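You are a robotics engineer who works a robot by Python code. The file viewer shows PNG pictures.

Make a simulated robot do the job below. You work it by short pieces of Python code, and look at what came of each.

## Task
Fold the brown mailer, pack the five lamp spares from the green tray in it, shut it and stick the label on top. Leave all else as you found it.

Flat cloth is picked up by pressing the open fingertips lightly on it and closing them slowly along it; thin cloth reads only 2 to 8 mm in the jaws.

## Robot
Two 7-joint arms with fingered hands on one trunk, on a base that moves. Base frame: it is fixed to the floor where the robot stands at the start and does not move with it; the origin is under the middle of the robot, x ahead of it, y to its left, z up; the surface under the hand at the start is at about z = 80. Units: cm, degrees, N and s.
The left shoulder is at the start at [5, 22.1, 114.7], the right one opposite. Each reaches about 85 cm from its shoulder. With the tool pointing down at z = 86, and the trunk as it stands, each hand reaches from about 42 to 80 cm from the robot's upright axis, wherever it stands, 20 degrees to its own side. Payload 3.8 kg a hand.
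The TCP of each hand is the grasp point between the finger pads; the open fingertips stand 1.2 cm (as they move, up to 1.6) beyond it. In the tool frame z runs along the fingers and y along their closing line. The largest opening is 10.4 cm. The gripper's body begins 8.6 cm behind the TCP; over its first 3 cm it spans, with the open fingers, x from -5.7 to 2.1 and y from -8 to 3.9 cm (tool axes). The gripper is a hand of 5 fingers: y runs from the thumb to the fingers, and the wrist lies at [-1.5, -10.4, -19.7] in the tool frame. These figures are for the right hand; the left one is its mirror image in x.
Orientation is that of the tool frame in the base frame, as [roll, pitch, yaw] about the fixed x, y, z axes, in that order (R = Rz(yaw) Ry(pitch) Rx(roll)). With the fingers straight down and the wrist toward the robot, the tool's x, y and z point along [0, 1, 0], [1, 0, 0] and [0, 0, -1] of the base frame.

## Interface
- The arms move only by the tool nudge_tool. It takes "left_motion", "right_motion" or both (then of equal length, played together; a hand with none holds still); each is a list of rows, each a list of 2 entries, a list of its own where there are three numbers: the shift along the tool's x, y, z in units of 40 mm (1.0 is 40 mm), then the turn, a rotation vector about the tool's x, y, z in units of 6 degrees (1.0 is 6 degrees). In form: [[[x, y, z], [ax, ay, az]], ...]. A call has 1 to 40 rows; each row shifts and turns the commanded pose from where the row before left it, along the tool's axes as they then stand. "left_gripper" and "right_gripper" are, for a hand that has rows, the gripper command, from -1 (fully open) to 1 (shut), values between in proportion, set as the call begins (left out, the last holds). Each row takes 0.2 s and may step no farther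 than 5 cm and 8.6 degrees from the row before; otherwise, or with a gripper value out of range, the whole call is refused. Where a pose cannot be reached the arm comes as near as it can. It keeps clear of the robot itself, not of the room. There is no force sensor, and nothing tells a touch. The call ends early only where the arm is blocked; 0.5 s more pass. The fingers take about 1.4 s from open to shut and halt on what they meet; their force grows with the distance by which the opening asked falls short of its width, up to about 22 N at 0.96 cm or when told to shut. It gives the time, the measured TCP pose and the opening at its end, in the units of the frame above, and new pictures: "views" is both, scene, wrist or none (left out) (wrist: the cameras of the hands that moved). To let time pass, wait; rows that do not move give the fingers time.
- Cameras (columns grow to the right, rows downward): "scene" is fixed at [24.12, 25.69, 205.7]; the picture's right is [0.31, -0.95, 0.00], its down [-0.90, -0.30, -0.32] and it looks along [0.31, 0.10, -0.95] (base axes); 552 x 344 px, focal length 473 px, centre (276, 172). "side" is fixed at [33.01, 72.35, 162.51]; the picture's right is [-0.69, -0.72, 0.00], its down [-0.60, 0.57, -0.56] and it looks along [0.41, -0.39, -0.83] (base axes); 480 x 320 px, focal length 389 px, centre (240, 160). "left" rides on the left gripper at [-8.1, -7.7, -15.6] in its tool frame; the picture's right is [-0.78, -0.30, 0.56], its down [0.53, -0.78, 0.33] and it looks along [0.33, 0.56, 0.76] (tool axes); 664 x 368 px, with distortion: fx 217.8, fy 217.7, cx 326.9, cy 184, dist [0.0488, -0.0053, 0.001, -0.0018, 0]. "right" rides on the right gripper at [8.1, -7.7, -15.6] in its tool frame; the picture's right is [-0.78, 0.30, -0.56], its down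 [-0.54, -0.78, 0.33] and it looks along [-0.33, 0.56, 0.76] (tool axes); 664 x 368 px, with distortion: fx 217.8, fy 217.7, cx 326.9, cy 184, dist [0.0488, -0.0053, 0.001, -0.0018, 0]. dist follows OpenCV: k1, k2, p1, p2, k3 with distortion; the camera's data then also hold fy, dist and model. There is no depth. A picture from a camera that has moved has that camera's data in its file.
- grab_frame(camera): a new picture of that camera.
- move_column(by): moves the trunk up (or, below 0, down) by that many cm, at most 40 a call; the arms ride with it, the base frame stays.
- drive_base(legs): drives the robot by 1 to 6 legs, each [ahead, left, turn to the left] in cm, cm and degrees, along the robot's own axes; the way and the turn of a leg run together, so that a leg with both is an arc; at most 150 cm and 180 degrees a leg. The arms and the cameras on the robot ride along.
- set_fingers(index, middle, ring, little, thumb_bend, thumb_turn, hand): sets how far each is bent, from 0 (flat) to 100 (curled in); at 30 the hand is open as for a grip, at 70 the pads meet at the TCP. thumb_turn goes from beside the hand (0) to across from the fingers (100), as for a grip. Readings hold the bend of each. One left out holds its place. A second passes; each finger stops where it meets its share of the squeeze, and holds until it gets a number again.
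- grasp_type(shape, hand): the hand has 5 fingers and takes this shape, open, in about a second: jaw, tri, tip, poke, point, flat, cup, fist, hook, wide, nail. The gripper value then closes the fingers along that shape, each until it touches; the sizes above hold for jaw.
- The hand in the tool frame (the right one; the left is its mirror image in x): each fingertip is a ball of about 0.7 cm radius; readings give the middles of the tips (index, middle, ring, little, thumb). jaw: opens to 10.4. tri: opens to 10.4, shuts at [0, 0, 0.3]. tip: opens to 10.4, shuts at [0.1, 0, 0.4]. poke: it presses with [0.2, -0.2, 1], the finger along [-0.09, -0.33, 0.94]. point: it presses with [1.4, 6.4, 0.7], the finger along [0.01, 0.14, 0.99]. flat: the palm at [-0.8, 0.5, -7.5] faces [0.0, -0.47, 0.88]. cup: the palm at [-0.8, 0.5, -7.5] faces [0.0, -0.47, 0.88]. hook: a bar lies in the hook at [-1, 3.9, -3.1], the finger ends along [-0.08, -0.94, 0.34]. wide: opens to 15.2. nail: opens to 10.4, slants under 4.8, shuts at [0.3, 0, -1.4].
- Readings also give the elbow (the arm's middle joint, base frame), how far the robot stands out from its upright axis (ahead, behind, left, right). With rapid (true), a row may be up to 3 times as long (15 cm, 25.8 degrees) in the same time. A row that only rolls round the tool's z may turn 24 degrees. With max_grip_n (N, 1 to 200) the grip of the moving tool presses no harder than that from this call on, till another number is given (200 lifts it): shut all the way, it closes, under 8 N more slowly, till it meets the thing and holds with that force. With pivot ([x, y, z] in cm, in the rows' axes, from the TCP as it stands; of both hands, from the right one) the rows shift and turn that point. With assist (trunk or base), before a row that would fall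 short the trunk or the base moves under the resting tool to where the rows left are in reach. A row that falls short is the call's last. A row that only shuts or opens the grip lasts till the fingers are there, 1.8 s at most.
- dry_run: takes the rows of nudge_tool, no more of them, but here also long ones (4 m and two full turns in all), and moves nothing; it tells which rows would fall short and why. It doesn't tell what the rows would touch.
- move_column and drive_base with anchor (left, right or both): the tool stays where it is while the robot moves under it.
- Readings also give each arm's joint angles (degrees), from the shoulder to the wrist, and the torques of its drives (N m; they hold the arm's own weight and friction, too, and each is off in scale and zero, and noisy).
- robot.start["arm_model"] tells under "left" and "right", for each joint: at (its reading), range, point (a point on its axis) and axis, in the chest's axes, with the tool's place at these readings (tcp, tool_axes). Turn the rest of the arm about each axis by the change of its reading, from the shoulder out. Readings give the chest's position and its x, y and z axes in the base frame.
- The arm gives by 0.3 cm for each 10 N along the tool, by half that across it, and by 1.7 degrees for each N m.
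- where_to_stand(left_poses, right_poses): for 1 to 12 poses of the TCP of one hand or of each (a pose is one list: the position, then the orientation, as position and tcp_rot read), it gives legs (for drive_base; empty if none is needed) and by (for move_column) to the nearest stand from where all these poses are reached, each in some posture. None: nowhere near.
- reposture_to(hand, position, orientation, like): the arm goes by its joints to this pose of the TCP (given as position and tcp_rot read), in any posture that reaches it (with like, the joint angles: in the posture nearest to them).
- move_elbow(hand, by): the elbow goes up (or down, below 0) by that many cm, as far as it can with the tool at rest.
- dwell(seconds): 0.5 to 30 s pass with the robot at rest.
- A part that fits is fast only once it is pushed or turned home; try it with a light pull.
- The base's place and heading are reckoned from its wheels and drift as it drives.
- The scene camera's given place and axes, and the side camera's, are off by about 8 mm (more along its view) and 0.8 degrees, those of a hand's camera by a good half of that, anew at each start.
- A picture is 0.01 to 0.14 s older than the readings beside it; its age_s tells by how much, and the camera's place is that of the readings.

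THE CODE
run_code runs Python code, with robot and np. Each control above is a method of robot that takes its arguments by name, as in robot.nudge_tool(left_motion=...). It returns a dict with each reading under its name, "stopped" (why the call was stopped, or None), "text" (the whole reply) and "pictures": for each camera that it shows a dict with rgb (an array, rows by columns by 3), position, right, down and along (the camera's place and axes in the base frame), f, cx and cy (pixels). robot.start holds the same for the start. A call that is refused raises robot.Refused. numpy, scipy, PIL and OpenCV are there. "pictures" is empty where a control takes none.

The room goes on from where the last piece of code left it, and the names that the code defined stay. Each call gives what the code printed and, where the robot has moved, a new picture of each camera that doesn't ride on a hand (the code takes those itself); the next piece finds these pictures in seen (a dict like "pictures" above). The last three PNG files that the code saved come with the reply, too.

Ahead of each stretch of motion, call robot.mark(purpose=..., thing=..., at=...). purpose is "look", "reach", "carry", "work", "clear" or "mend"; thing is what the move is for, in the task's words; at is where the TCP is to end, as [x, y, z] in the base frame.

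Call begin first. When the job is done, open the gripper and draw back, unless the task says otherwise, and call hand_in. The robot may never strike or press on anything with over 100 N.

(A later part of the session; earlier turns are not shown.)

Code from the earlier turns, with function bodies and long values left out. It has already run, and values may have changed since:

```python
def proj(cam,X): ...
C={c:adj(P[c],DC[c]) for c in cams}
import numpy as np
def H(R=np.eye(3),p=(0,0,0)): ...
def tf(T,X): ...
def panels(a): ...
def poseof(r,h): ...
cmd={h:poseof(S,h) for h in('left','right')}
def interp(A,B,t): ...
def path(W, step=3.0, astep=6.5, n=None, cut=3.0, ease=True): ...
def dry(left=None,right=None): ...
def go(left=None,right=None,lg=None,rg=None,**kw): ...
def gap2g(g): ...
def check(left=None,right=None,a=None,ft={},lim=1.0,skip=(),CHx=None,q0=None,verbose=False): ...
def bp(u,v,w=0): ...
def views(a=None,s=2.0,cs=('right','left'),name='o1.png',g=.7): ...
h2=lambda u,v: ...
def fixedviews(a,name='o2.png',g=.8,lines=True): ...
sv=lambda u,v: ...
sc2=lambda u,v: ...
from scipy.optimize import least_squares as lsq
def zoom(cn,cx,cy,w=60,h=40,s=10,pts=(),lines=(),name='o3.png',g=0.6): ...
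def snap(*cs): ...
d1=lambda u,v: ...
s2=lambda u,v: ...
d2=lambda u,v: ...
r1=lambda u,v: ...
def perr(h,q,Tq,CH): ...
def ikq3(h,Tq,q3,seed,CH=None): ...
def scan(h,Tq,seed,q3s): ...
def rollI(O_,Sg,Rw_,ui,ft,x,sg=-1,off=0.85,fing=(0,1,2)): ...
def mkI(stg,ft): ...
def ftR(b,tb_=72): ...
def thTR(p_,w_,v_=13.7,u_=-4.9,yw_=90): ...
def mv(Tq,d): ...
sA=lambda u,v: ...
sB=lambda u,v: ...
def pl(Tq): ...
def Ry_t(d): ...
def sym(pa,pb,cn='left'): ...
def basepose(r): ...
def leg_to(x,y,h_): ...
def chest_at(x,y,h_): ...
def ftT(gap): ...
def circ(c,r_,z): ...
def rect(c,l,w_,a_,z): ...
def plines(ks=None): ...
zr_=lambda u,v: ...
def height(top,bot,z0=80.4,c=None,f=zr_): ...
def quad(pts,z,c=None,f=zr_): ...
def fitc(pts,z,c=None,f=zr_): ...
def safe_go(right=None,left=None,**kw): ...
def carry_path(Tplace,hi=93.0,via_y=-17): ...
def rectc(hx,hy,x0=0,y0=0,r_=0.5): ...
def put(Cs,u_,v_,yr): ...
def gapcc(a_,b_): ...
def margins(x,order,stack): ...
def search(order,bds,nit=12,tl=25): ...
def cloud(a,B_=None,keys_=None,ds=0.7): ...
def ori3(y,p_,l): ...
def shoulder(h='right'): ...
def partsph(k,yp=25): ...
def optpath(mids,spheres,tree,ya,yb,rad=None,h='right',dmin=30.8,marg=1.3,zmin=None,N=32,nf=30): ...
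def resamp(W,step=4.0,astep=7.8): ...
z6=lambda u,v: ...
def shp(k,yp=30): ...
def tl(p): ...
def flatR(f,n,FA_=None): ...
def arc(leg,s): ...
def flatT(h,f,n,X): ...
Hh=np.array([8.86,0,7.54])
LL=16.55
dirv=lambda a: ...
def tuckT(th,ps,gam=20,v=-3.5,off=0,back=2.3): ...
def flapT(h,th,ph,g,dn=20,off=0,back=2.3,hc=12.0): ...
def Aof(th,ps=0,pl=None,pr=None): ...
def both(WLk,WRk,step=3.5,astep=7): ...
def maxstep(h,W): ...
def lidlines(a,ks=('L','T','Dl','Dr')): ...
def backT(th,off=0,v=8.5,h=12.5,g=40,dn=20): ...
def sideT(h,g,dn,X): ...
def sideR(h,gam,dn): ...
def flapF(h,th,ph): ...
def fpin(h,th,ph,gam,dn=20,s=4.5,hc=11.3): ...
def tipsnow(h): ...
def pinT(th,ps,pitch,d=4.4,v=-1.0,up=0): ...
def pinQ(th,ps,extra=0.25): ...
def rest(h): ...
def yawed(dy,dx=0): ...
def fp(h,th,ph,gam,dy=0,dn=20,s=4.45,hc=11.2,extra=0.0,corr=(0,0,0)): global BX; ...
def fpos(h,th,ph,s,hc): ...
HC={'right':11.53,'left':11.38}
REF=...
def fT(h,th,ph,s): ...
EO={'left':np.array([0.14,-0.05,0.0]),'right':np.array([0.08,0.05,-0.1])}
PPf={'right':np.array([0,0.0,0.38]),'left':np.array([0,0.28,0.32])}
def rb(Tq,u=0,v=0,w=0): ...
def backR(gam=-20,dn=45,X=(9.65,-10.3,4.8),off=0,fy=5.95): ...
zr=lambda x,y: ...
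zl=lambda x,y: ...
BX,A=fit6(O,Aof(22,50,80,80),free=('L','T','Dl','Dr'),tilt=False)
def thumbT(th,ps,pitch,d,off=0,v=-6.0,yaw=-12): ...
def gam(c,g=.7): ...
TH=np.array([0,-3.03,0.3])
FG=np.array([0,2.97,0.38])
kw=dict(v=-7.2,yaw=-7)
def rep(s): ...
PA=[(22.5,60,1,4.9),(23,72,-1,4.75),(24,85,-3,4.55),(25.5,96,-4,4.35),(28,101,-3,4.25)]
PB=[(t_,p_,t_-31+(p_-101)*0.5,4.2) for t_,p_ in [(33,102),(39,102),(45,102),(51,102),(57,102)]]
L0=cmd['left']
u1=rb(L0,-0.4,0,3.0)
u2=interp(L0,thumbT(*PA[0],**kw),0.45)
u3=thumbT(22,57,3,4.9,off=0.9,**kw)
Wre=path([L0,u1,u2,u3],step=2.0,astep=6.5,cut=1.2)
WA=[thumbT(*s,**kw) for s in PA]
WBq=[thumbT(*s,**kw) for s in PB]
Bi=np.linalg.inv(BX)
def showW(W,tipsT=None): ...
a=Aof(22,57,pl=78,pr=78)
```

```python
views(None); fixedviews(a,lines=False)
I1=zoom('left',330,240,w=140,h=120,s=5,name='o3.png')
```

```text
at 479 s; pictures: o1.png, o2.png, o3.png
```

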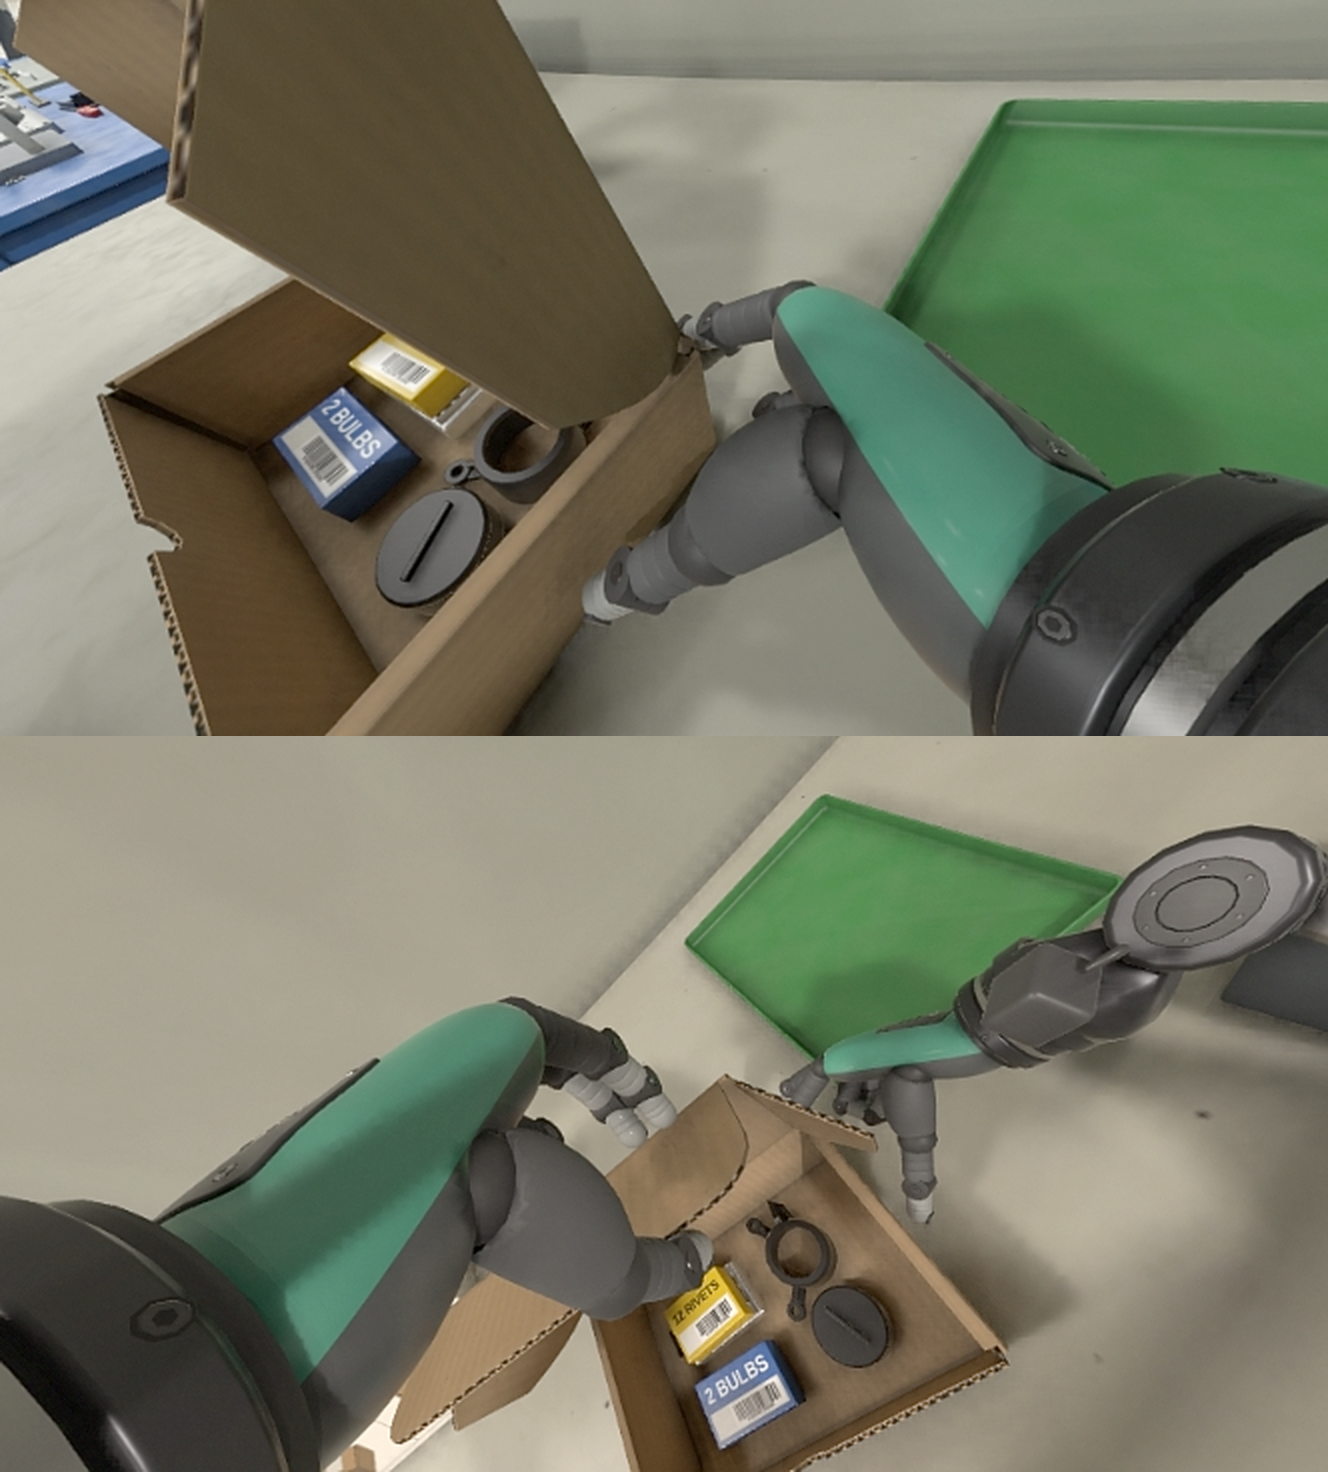

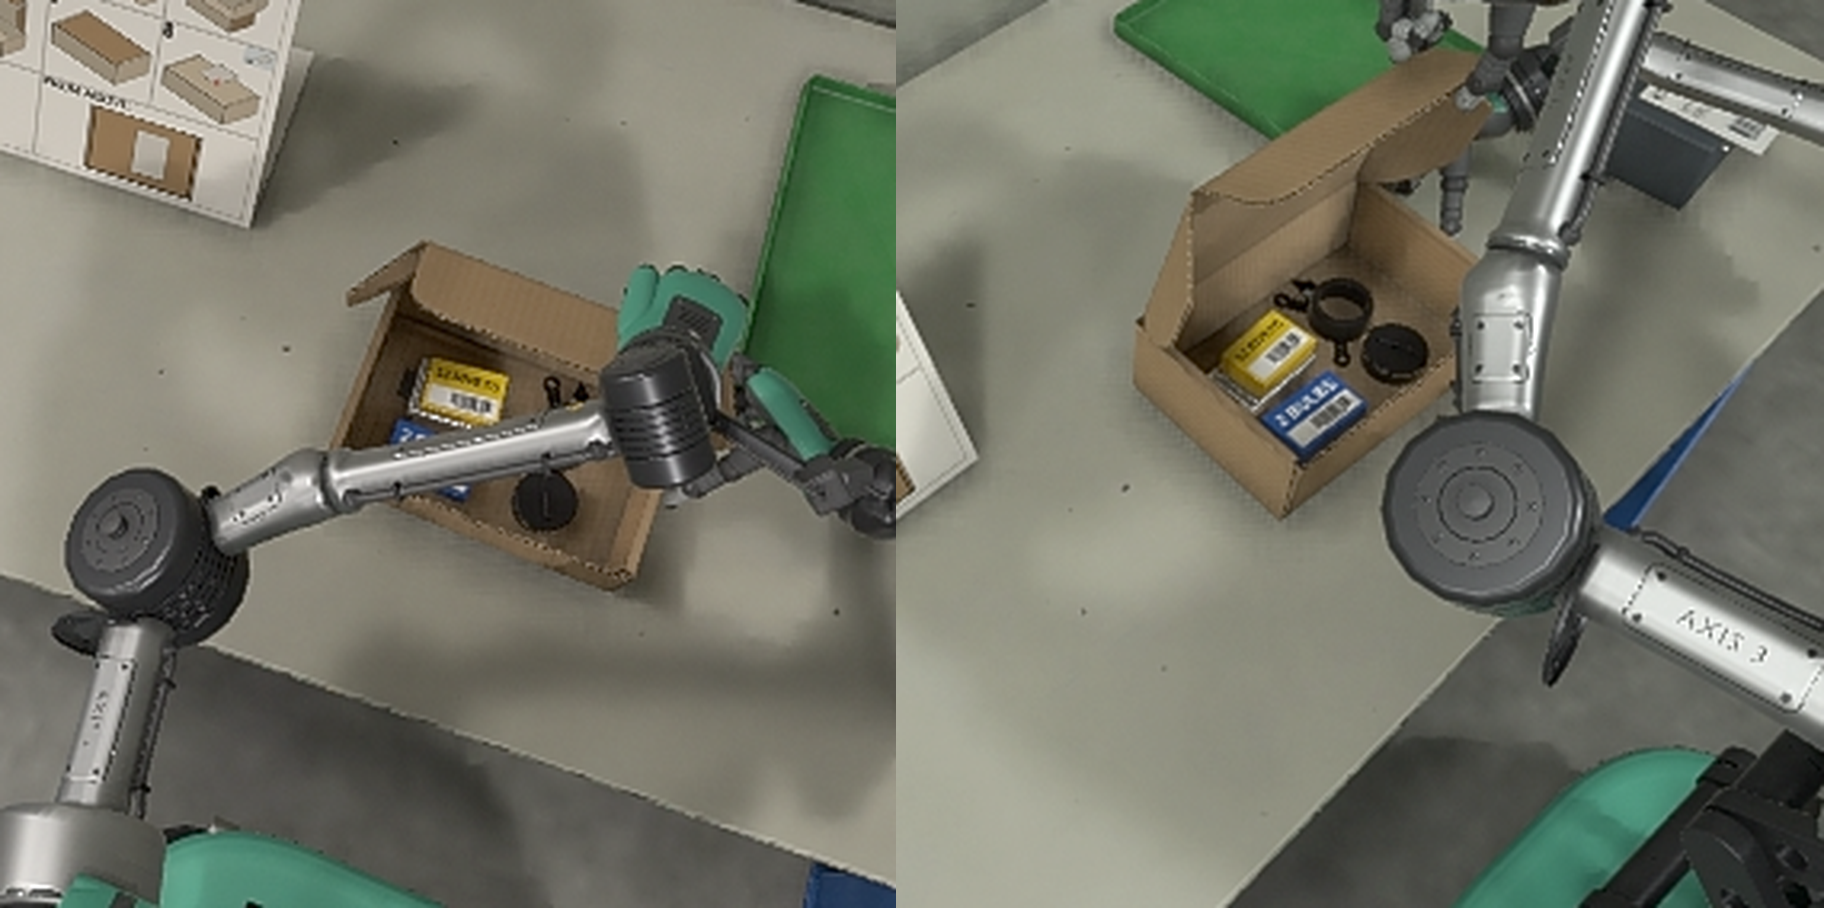

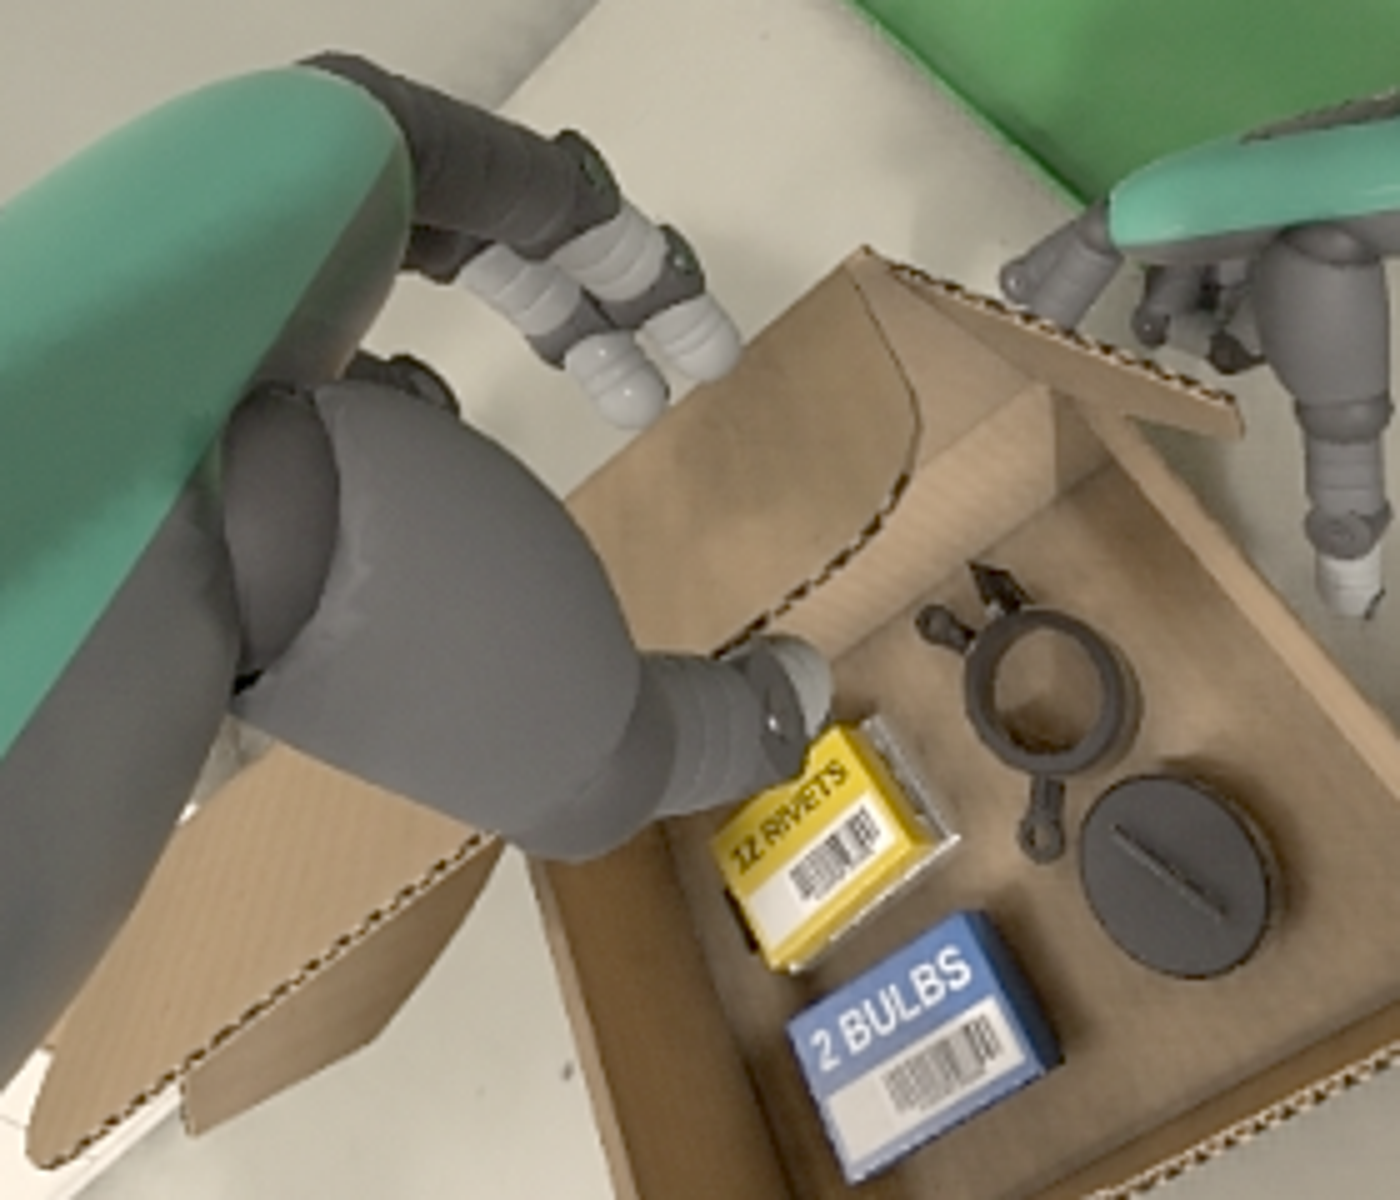

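```python
Pn=panels(Aof(10,55,60,60))
for k in ('L','T','Dl','Dr'):
    print(k,np.round(Pn[k][1],2).tolist())
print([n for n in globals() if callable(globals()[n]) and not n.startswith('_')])
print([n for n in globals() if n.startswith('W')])
```

```text
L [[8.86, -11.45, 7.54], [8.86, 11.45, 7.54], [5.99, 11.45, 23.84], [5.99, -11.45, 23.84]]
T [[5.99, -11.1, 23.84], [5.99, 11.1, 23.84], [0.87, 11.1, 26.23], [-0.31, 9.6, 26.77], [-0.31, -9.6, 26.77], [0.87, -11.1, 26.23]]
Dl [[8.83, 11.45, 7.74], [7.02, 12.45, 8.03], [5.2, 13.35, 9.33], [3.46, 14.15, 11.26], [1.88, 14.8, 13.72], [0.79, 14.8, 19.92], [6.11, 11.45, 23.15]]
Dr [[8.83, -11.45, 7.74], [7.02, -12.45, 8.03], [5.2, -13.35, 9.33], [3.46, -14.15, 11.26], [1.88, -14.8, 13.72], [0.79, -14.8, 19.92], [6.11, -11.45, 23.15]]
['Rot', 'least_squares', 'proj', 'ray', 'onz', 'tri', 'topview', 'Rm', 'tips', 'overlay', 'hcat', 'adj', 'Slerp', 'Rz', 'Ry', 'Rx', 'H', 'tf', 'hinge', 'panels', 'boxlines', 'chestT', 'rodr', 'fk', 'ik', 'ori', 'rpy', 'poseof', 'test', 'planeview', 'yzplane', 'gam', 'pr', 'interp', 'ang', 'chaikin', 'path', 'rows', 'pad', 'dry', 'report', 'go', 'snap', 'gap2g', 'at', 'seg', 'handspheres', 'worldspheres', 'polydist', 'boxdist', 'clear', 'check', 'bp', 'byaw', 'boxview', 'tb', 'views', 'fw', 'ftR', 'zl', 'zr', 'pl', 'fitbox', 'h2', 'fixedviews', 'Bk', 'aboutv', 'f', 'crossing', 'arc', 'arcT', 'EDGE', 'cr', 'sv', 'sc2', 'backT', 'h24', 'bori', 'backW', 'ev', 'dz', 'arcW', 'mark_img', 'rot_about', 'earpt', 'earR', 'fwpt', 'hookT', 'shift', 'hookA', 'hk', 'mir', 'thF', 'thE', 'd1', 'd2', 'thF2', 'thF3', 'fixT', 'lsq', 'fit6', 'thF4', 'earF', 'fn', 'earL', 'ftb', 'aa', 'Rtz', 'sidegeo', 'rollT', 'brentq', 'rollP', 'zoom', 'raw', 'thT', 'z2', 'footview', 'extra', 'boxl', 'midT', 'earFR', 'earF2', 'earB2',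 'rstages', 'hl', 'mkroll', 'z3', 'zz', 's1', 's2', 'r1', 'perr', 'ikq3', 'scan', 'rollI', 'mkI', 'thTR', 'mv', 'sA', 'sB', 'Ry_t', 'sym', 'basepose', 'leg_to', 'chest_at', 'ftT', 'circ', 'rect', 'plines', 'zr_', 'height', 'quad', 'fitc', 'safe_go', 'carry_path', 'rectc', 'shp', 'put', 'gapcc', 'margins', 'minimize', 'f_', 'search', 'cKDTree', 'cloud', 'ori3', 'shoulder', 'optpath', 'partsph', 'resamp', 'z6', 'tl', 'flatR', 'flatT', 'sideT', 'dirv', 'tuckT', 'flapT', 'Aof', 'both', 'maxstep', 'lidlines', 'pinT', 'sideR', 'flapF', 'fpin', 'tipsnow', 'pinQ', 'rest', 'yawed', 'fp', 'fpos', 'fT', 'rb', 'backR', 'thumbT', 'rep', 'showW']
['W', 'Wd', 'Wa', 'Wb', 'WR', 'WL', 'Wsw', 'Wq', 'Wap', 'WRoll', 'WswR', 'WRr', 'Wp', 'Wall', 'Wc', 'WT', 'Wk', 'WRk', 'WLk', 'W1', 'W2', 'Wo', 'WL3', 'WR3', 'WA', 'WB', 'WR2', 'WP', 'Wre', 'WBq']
at 479 s; pictures: none, as the robot has not moved
```

```python
def fitang(O,x0,B_=None):
    B_=BX if B_ is None else B_
    def f(x):
        Pn=panels(Aof(*x)); o=[]
        for cn,px_,pn,i in O:
            X=tf(B_,np.array(Pn[pn][1])[i:i+1])[0]; c=C[cn]
            d=np.linalg.norm(X-np.array(c['position'])); ff=c.get('f',218)
            o+=list((np.array(proj(c,X)).reshape(-1)[:2]-np.array(px_))*d/ff)
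        return np.r_[o,1e-4*(np.array(x)-x0)]
    s=lsq(f,x0,loss='soft_l1',f_scale=0.3); print(np.round(s.x,1)); print(np.round(s.fun[:-4].reshape(-1,2),1).tolist()); return s.x
O=[('left',(362.5,168.9),'L',3),('left',(437.5,199.5),'Dr',5),('left',(438.1,206.5),'Dr',4),('left',(226.5,334.5),'Dl',5),('left',(227.5,346.5),'Dl',4),('left',(199,353),'T',3),('left',(371,216),'T',4),
   ('right',h2(172,203) if False else (88,101),'Dr',5),('right',(279,213),'Dr',4)]
x=fitang(O,[10,55,60,60])
views(Aof(*x))
```

```text
[14.  51.6 43.9 57.1]
[[-0.2, 0.2], [-0.0, -0.2], [0.2, -0.2], [-0.8, 1.4], [6.1, -4.3], [-0.0, 0.1], [-0.6, 1.0], [-0.7, -0.5], [-0.2, -0.1]]
at 479 s; pictures: o1.png
```

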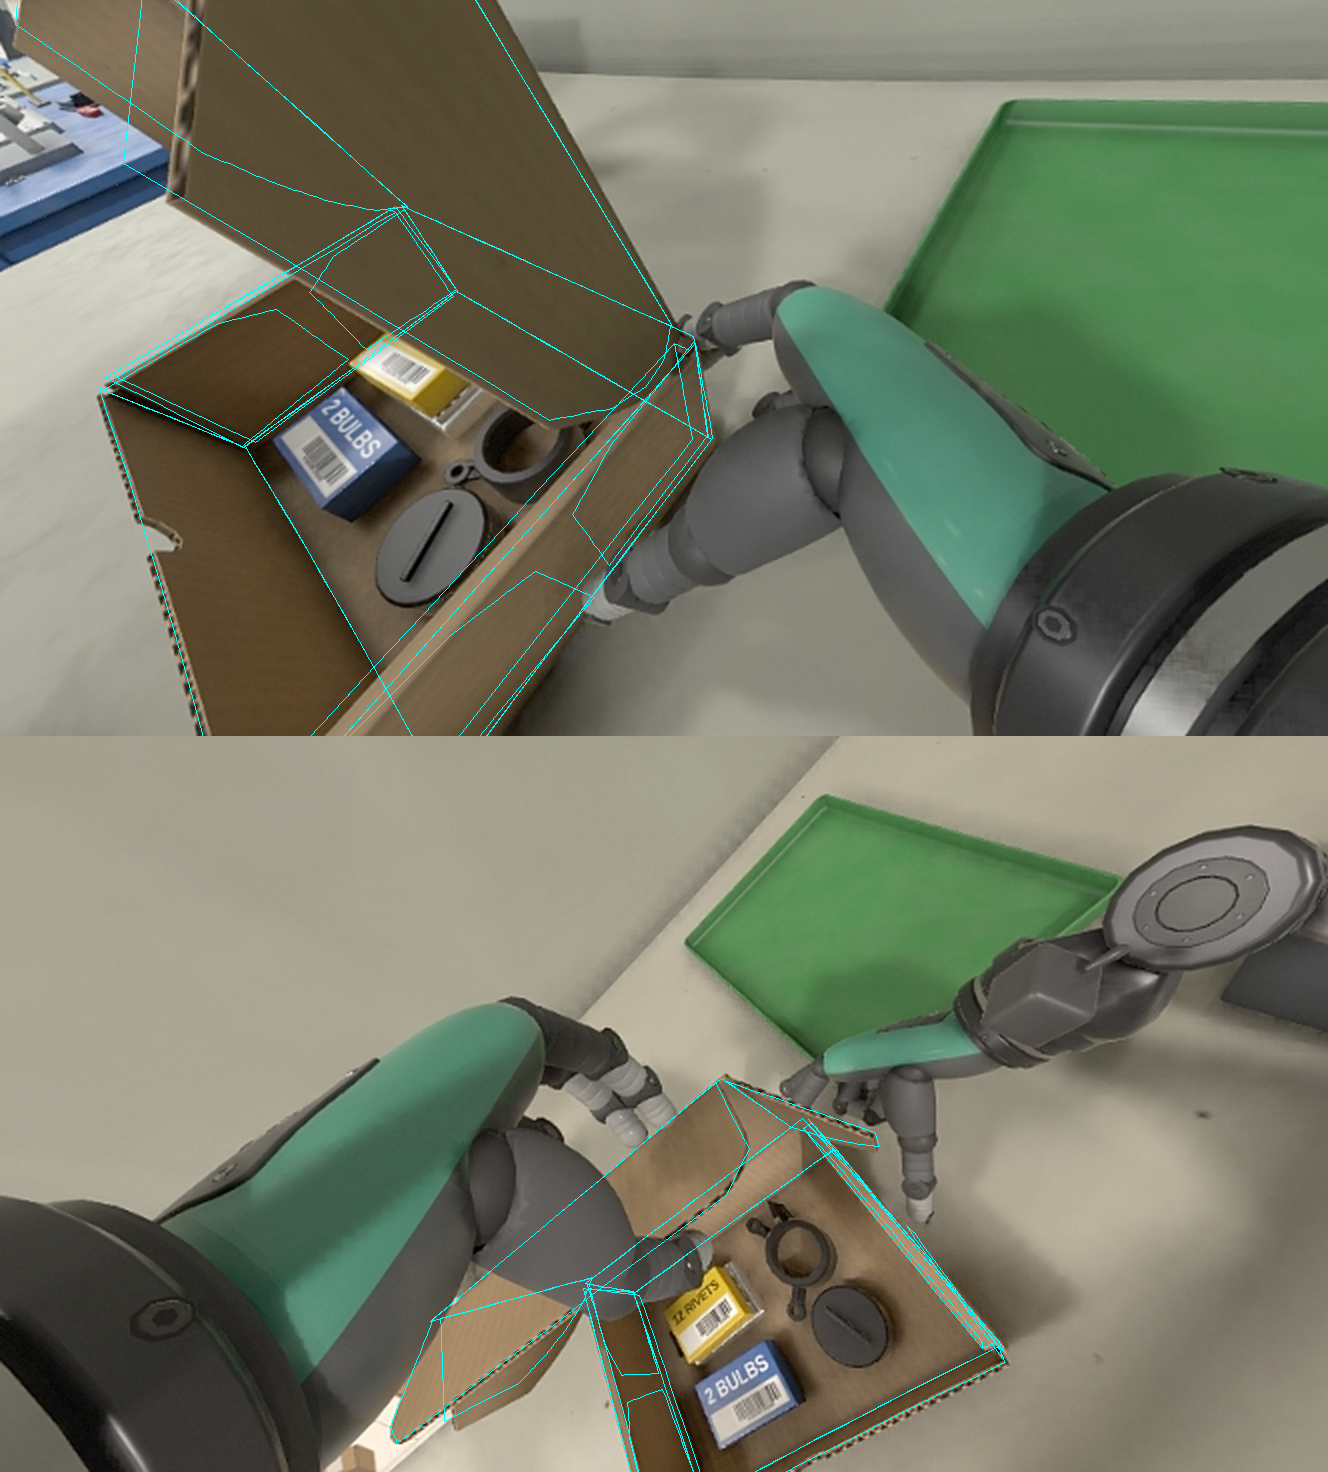

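```python
def inb(T_): 
    M=Bi@T_; z=M[:3,2]; y=M[:3,1]
    return 'p',np.round(M[:3,3],1).tolist(),'z',np.round(z,2).tolist(),'y',np.round(y,2).tolist()
for h in ('left','right'):
    print(h,'REF',inb(REF[h][0]),np.round(tf(Bi,REF[h][1]),2),HC[h],'PPf',np.round(PPf[h],2),'EO',np.round(EO[h],2))
for n_ in ('W1','W2','Wo','WL3','WR3','WL','WR','WLk','WRk','WR2','WP','WB'):
    W_=globals()[n_]
    try:
        if isinstance(W_,dict):
            for k in W_: print(n_,k,len(W_[k]),inb(W_[k][0]),inb(W_[k][-1]))
        else: print(n_,len(W_),inb(W_[0]),inb(W_[-1]))
    except Exception as e: print(n_,e)
import linecache
ks=[k for k in linecache.cache if not k.startswith('/usr')]
print(len(ks),ks[-30:])
```

```text
left REF ('p', [2.7, 13.9, 18.0], 'z', [0.75, -0.57, -0.34], 'y', [0.61, 0.79, 0.0]) [ 3.11 14.04 18.11] 11.38 PPf [0.   0.28 0.32] EO [ 0.14 -0.05  0.  ]
right REF ('p', [2.5, -10.7, 18.1], 'z', [0.75, 0.56, -0.34], 'y', [0.6, -0.8, 0.0]) [  3.16 -11.09  18.22] 11.53 PPf [0.   0.   0.38] EO [ 0.08  0.05 -0.1 ]
W1 left 6 ('p', [10.0, 16.0, 18.5], 'z', [0.24, -0.91, -0.34], 'y', [0.97, 0.25, 0.0]) ('p', [6.4, 15.7, 18.1], 'z', [0.62, -0.7, -0.34], 'y', [0.75, 0.66, 0.0])
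W1 right 6 ('p', [3.1, -15.8, 18.7], 'z', [0.6, 0.73, -0.34], 'y', [0.77, -0.64, 0.0]) ('p', [1.0, -13.9, 18.3], 'z', [0.83, 0.43, -0.34], 'y', [0.46, -0.89, 0.0])
W2 left 5 ('p', [5.4, 15.3, 18.1], 'z', [0.66, -0.67, -0.34], 'y', [0.71, 0.7, 0.0]) ('p', [2.7, 13.9, 18.0], 'z', [0.75, -0.57, -0.34], 'y', [0.61, 0.79, 0.0])
W2 right 5 ('p', [1.2, -13.2, 18.2], 'z', [0.83, 0.45, -0.34], 'y', [0.48, -0.88, 0.0]) ('p', [2.5, -10.7, 18.1], 'z', [0.75, 0.56, -0.34], 'y', [0.6, -0.8, 0.0])
Wo 3 ('p', [1.7, 0.2, 26.4], 'z', [0.97, -0.14, -0.21], 'y', [0.21, -0.03, 0.98]) ('p', [1.5, 0.2, 26.0], 'z', [0.97, -0.14, -0.21], 'y', [0.21, -0.03, 0.98])
WL3 6 ('p', [0.4, 11.2, 16.5], 'z', [0.75, -0.57, -0.34], 'y', [0.61, 0.79, 0.0]) ('p', [-2.5, 11.1, 12.7], 'z', [0.75, -0.57, -0.34], 'y', [0.61, 0.79, 0.0])
WR3 6 ('p', [0.4, -10.7, 16.7], 'z', [0.75, 0.56, -0.34], 'y', [0.6, -0.8, 0.0]) ('p', [-2.5, -10.8, 12.8], 'z', [0.75, 0.56, -0.34], 'y', [0.6, -0.8, 0.0])
WL 16 ('p', [-8.3, 18.4, 14.3], 'z', [0.76, -0.48, -0.43], 'y', [0.55, 0.83, 0.03]) ('p', [1.4, -6.5, 27.4], 'z', [0.25, -0.05, -0.97], 'y', [0.94, -0.2, 0.26])
WR 16 ('p', [-7.5, -19.5, 12.2], 'z', [0.72, 0.56, -0.42], 'y', [0.62, -0.79, 0.0]) ('p', [5.5, -12.7, 4.0], 'z', [-0.28, 0.69, -0.67], 'y', [0.93, 0.37, 0.0])
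WLk 3 ('p', [-9.9, 10.5, 20.4], 'z', [-0.21, -0.98, -0.07], 'y', [0.97, -0.2, -0.12]) ('p', [6.7, 21.6, 18.9], 'z', [0.11, -0.93, -0.34], 'y', [0.99, 0.12, 0.0])
WRk 3 ('p', [-12.0, -0.6, 24.8], 'z', [0.14, 0.0, -0.99], 'y', [0.99, 0.0, 0.14]) ('p', [2.2, 0.3, 33.3], 'z', [0.34, -0.05, -0.94], 'y', [0.93, -0.13, 0.34])
WR2 15 ('p', [-7.5, -19.4, 12.2], 'z', [0.71, 0.56, -0.42], 'y', [0.62, -0.78, 0.0]) ('p', [5.1, -12.4, 5.0], 'z', [-0.25, 0.66, -0.71], 'y', [0.94, 0.35, 0.0])
WP 10 ('p', [0.6, -6.5, 25.6], 'z', [0.25, -0.05, -0.97], 'y', [0.94, -0.2, 0.26]) ('p', [-6.5, -6.4, 11.1], 'z', [0.65, -0.14, -0.74], 'y', [0.73, -0.15, 0.67])
WB left 4 ('p', [-1.6, 10.7, 13.7], 'z', [0.87, -0.34, -0.34], 'y', [0.37, 0.93, 0.0]) ('p', [-2.7, 10.8, 11.5], 'z', [0.87, -0.34, -0.34], 'y', [0.37, 0.93, 0.0])
WB right 4 ('p', [-1.4, -10.8, 13.7], 'z', [0.87, 0.36, -0.34], 'y', [0.38, -0.92, 0.0]) ('p', [-2.5, -10.9, 11.4], 'z', [0.87, 0.36, -0.34], 'y', [0.38, -0.92, 0.0])
327 ['code293', 'code294', 'code295', 'code296', 'code297', 'code298', 'code299', 'code300', 'code301', 'code302', 'code303', 'code304', 'code305', 'code306', 'code307', 'code308', 'code309', 'code310', 'code311', 'code312', 'code313', 'code314', 'code315', 'code316', 'code317', 'code318', 'code319', 'code320', 'code321', 'code322']
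at 479 s; pictures: none, as the robot has not moved
```

```python
O=[('left',(362.5,168.9),'L',3),('left',(437.5,199.5),'Dr',5),('left',(438.1,206.5),'Dr',4),('left',(227.5,346.5),'Dl',5),('left',(264.5,327.5),'Dl',4),('left',(199,353),'T',3),
   ('right',(88,101),'Dr',5),('right',(279,213),'Dr',4),('scene',sc2(426,241),'L',2),('scene',sc2(347,298),'Dl',5),('side',sv(1193,192),'L',2)]
xx=fitang(O,[12,55,55,55])
BX0=BX.copy(); ub=BX[:3,0]; vb=BX[:3,1]
PPf={'right':np.array([0,0.0,0.35]),'left':np.array([0,0.1,0.32])}
G=66
Tq={'left':fp('left',15,xx[2],G,s=4.3,hc=11.2),'right':fp('right',15,xx[3],G,s=4.3,hc=11.2)}
Tp={h:mv(Tq[h],-5.0*Tq[h][:3,2]) for h in Tq}
for h in Tq: print(h,inb(Tq[h]),inb(Tp[h]))
L0=cmd['left']; R0_=cmd['right']
l1=rb(L0,-3.0,0.3,2.4); l2=interp(L0,Tp['left'],0.3); l2[:3,3]=bp(-6,3,30.5); l3=interp(L0,Tp['left'],0.8); l3[:3,3]=bp(-6.5,15.5,24.5)
r1_=rb(R0_,0.7,-4.2,1.2); r2_=H(sideR('right',15,34),bp(0.5,-22,10)); r3_=H(sideR('right',50,24),bp(-4,-19.5,17))
WL,WR=both([L0,l1,l2,l3,Tp['left']],[R0_,r1_,r2_,r3_,Tp['right']],3.5,7.5)
print(len(WL),maxstep('left',WL),maxstep('right',WR)); print(dry(left=WL,right=WR)[:300])
FTx={'right':ftT(10.4),'left':ftT(4.5)*[-1,1,1]}
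for th in (13,19): check(WL,WR,Aof(th,52,xx[2],xx[3]),ft=FTx,lim=1.3)
for T_ in WL[:6]: print(np.round(tf(Bi,tf(T_,np.array([TH,FG]))),1).tolist())
```

```text
[14.3 51.  53.5 56.9]
[[-0.1, 0.3], [0.0, -0.1], [0.2, -0.1], [0.1, -0.0], [0.0, -0.2], [-0.1, 0.2], [-0.7, -0.4], [-0.2, -0.1], [-0.0, 0.0], [0.1, -0.2], [0.3, -0.1]]
left ('p', [2.5, 14.0, 17.6], 'z', [0.86, -0.38, -0.34], 'y', [0.41, 0.91, 0.0]) ('p', [-1.8, 15.9, 19.3], 'z', [0.86, -0.38, -0.34], 'y', [0.41, 0.91, 0.0])
right ('p', [2.3, -13.9, 17.4], 'z', [0.86, 0.38, -0.34], 'y', [0.41, -0.91, 0.0]) ('p', [-2.0, -15.8, 19.2], 'z', [0.86, 0.38, -0.34], 'y', [0.41, -0.91, 0.0])
16 (np.float64(3.1), np.float64(7.2)) (np.float64(2.6), np.float64(6.7))
every row is in reach
left fingertips at the last pose, as now bent (base frame): [[66.9, 33.2, 100.2], [66.4, 33.6, 98.5], [59.3, 33.2, 99.0], [58.3, 33.5, 98.2], [63.8, 28.2, 99.4]]
right fingertips at the last pose, as now bent (base frame): [[65.1, -5.9, 100.1], [64.6, -6.1, 98.4], [56.6, -2.0, 
rows 16 ik err {'left': np.float64(0.0), 'right': np.float64(0.0)} end q {'left': [20, 49, -23, 130, -10, -69, 140], 'right': [23, 9, -35, 122, -39, -78, 123]}
  r B/index 0.80@0; r Br/index 0.80@0; l T/index_tip 0.95@0; r Or/index 0.97@0; l T/middle_tip 1.00@0; l T/thumb_tip 1.01@0; r B/index_tip 1.16@0
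rows 16 ik err {'left': np.float64(0.0), 'right': np.float64(0.0)} end q {'left': [20, 49, -23, 130, -10, -69, 140], 'right': [23, 9, -35, 122, -39, -78, 123]}
  l T/thumb_tip 0.18@0; r B/index 0.80@0; r Br/index 0.80@0; r Or/index 0.97@0; l T/thumb 1.03@0; r B/index_tip 1.16@0
[[-3.0, -7.1, 26.5], [3.0, -7.8, 26.7]]
[[-4.9, -5.8, 27.8], [1.1, -6.3, 28.2]]
[[-6.3, -3.5, 28.5], [-0.3, -3.5, 29.2]]
[[-7.3, -1.3, 28.9], [-1.4, -0.7, 29.8]]
[[-8.0, 0.7, 28.9], [-2.2, 1.9, 30.0]]
[[-8.4, 2.6, 28.6], [-2.7, 4.3, 29.8]]
at 479 s; pictures: scene, side
```

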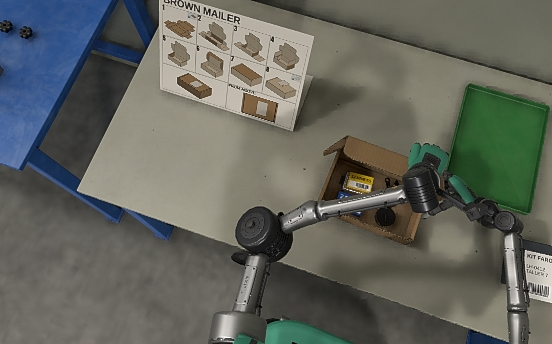

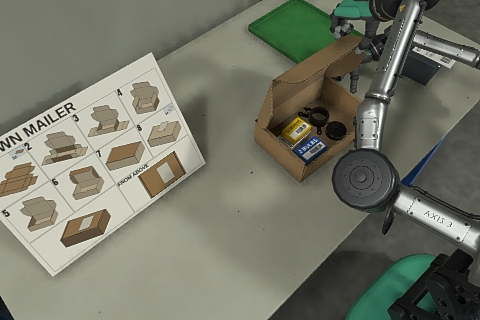

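```python
robot.mark(purpose='mend',thing='dust flaps of the mailer lid, which came out',at=[round(float(v),1) for v in Tq['right'][:3,3]])
r=safe_go(left=WL,right=WR)
snap('right','left','scene','side'); a=Aof(15,52,xx[2],xx[3]); views(a); fixedviews(a)
```

```text
>> None ["left joints allow a turn about the tool's z of: [100.0, -100.0]", "right joints allow a turn about the tool's z of: [60.0, -200.0]"]
left [64.72, 31.09, 99.5] [-179.7, 70.0, 152.3] off [-0.33  0.13  0.02] 0.1 gap 4.43 q [16, 42, -18, 130, -12, -68, 132]
right [62.57, -0.53, 99.31] [179.8, -69.9, 20.3] off [-0.07  0.12 -0.05] 0.2 gap 9.87 q [26, 13, -38, 122, -37, -81, 127]
at 483 s; pictures: scene, side, o1.png, o2.png
```

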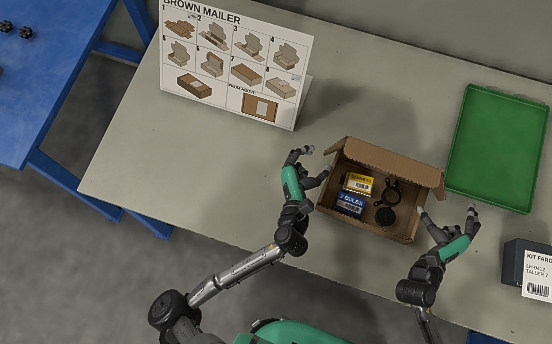

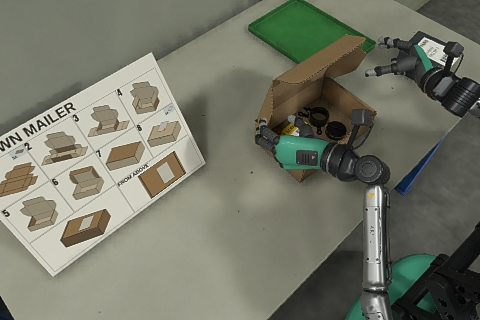

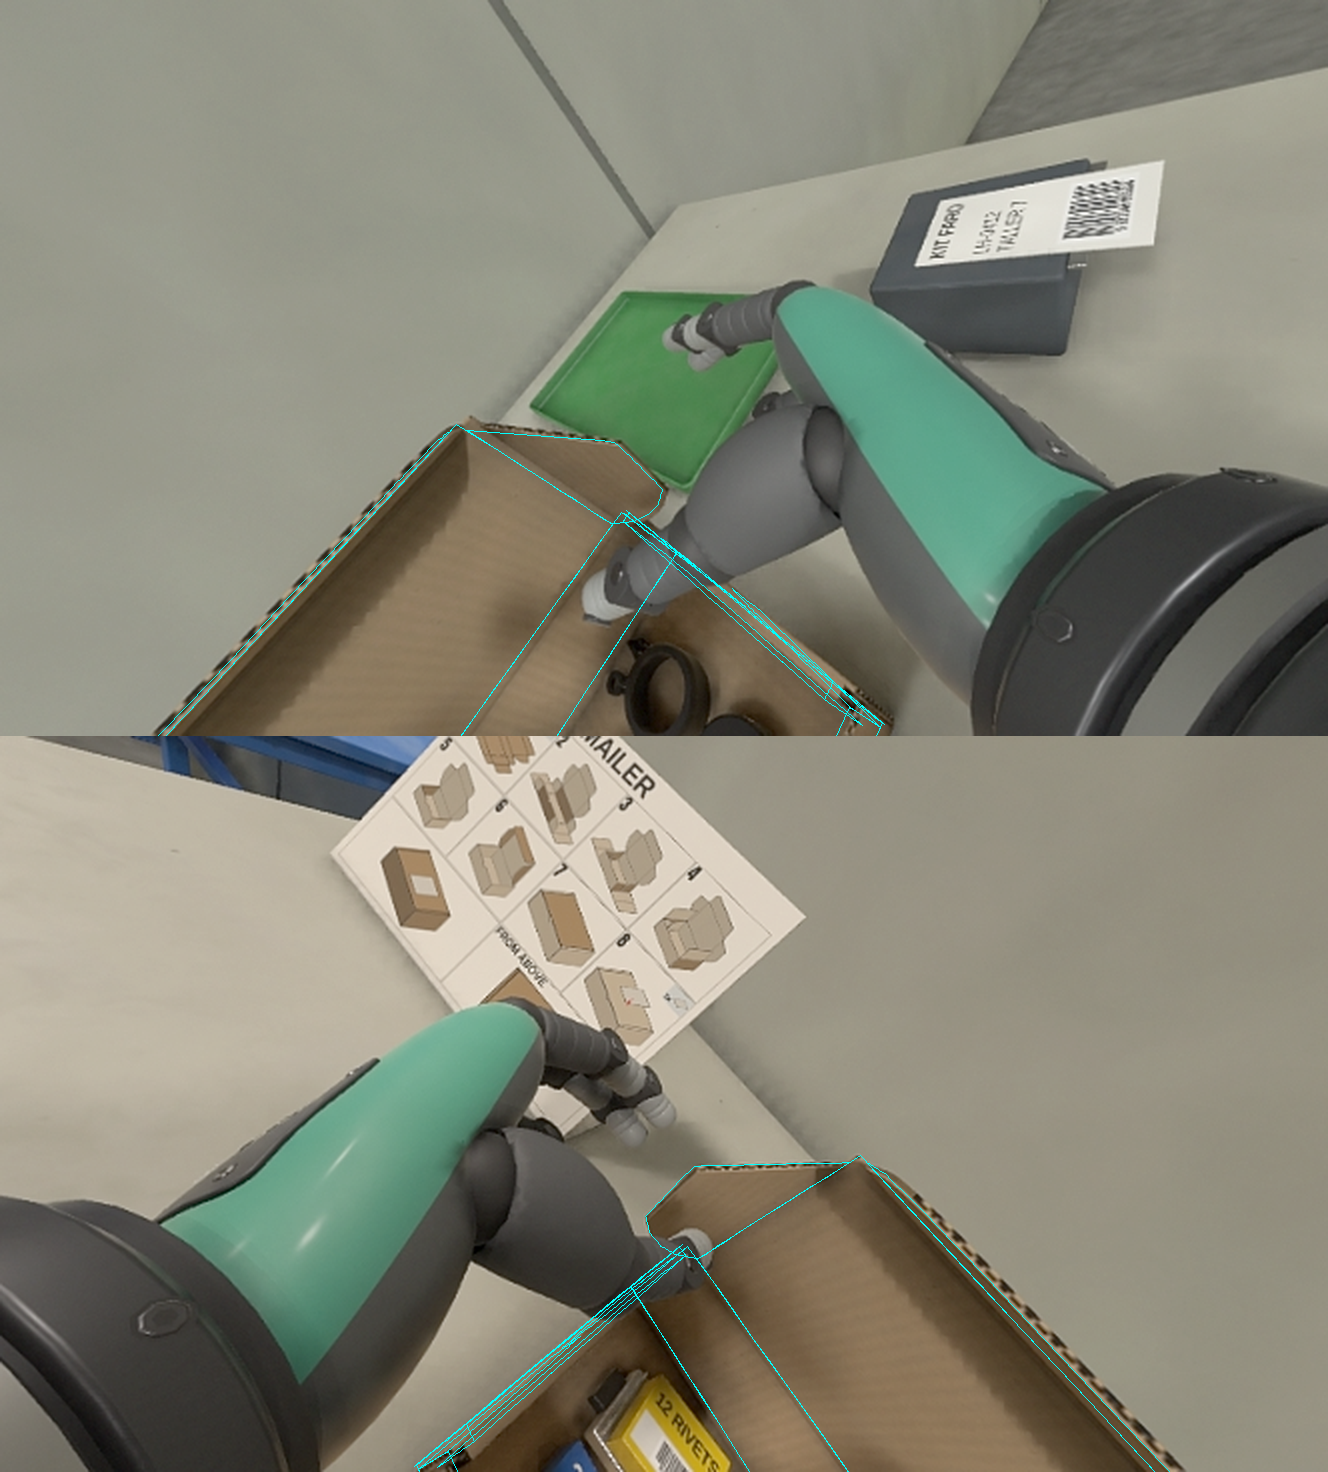

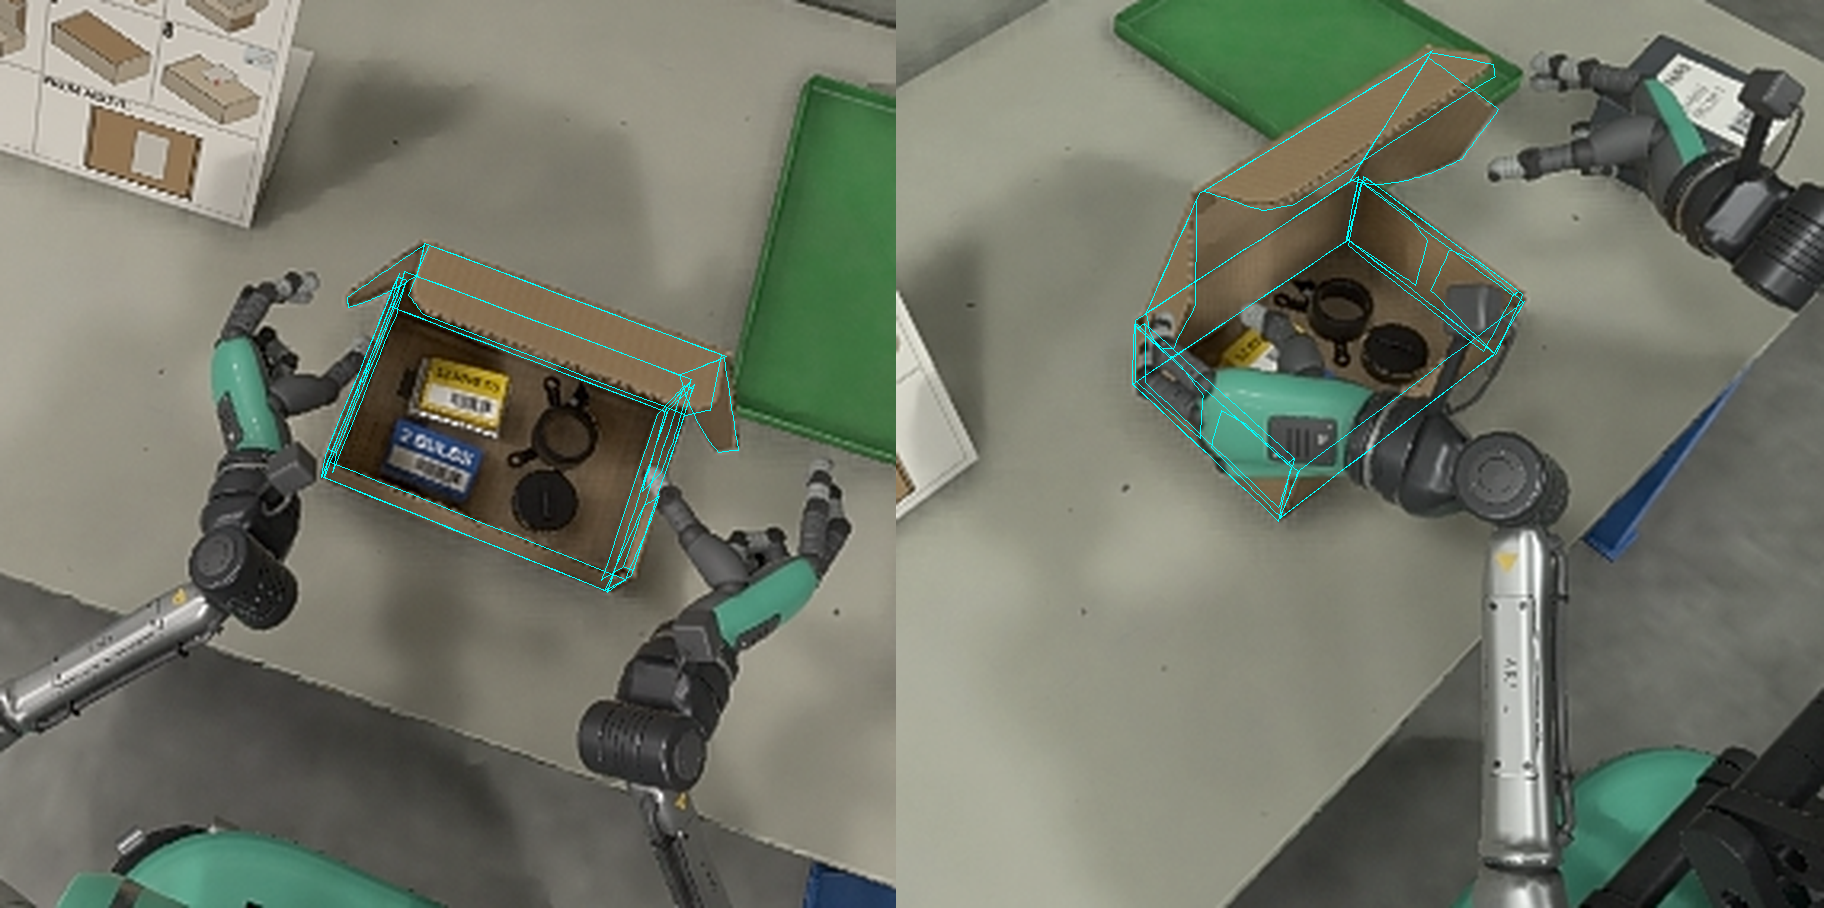

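```python
cDispR3=dict(C['right']); cCardL3=dict(C['left'])
EO={'left':np.array([0.25,-0.1,0.0]),'right':np.array([0.08,-0.05,0.0])}
Tq={'left':fp('left',14.5,54.5,G,s=4.3,hc=11.2),'right':fp('right',14.5,57.5,G,s=4.3,hc=11.2)}
ss=(0.15,0.42,0.7,0.9,1.0)
WA2={h:[interp(cmd[h],Tq[h],s) for s in ss] for h in ('left','right')}
r=safe_go(left=WA2['left'],right=WA2['right'],lg=gap2g(2.6),rg=gap2g(2.6))
r=go(left=[Tq['left']]*4,right=[Tq['right']]*4,lg=1,rg=1,max_grip_n=10)
snap('right','left','scene','side'); a=Aof(14.5,52,56,58); views(a)
for h in ('left','right'):
    X=tipsnow(h); print(h,np.round(tf(np.linalg.inv(poseof(r,h)),X)[[0,1,4]],2).tolist(),np.round(tf(Bi,X)[[0,1,4]],2).tolist())
```

```text
>> None ["left joints allow a turn about the tool's z of: [190.0, -110.0]", "right joints allow a turn about the tool's z of: [70.0, -210.0]"]
left [69.23, 28.71, 97.92] [-179.7, 70.0, 152.3] off [-0.12  0.07  0.1 ] 0.1 gap 2.65 q [24, 35, -24, 119, -15, -65, 131]
right [66.94, 0.89, 97.78] [179.8, -69.9, 20.3] off [-0.18 -0.   -0.01] 0.2 gap 2.91 q [33, 12, -41, 111, -36, -78, 132]
>> None ["left joints allow a turn about the tool's z of: [190.0, -110.0]", "right joints allow a turn about the tool's z of: [70.0, -210.0]"]
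left [69.24, 28.75, 97.9] [-179.7, 70.0, 152.3] off [-0.11  0.11  0.08] 0.1 gap 0.08 q [24, 35, -24, 119, -15, -65, 131]
right [66.98, 0.89, 97.74] [179.5, -69.9, 20.5] off [-0.14 -0.   -0.05] 0.2 gap 0.0 q [33, 12, -41, 111, -36, -78, 132]
left [[-0.91, 0.22, 0.46], [0.92, 0.66, 0.4], [0.02, -0.95, 0.25]] [[3.26, 13.9, 18.4], [2.81, 14.57, 16.7], [2.32, 13.03, 17.6]]
right [[0.87, 0.37, 0.47], [-0.84, 0.57, 0.45], [0.08, -0.85, 0.32]] [[3.01, -13.98, 18.2], [2.54, -14.42, 16.6], [2.14, -13.04, 17.5]]
at 487 s; pictures: scene, side, o1.png
```

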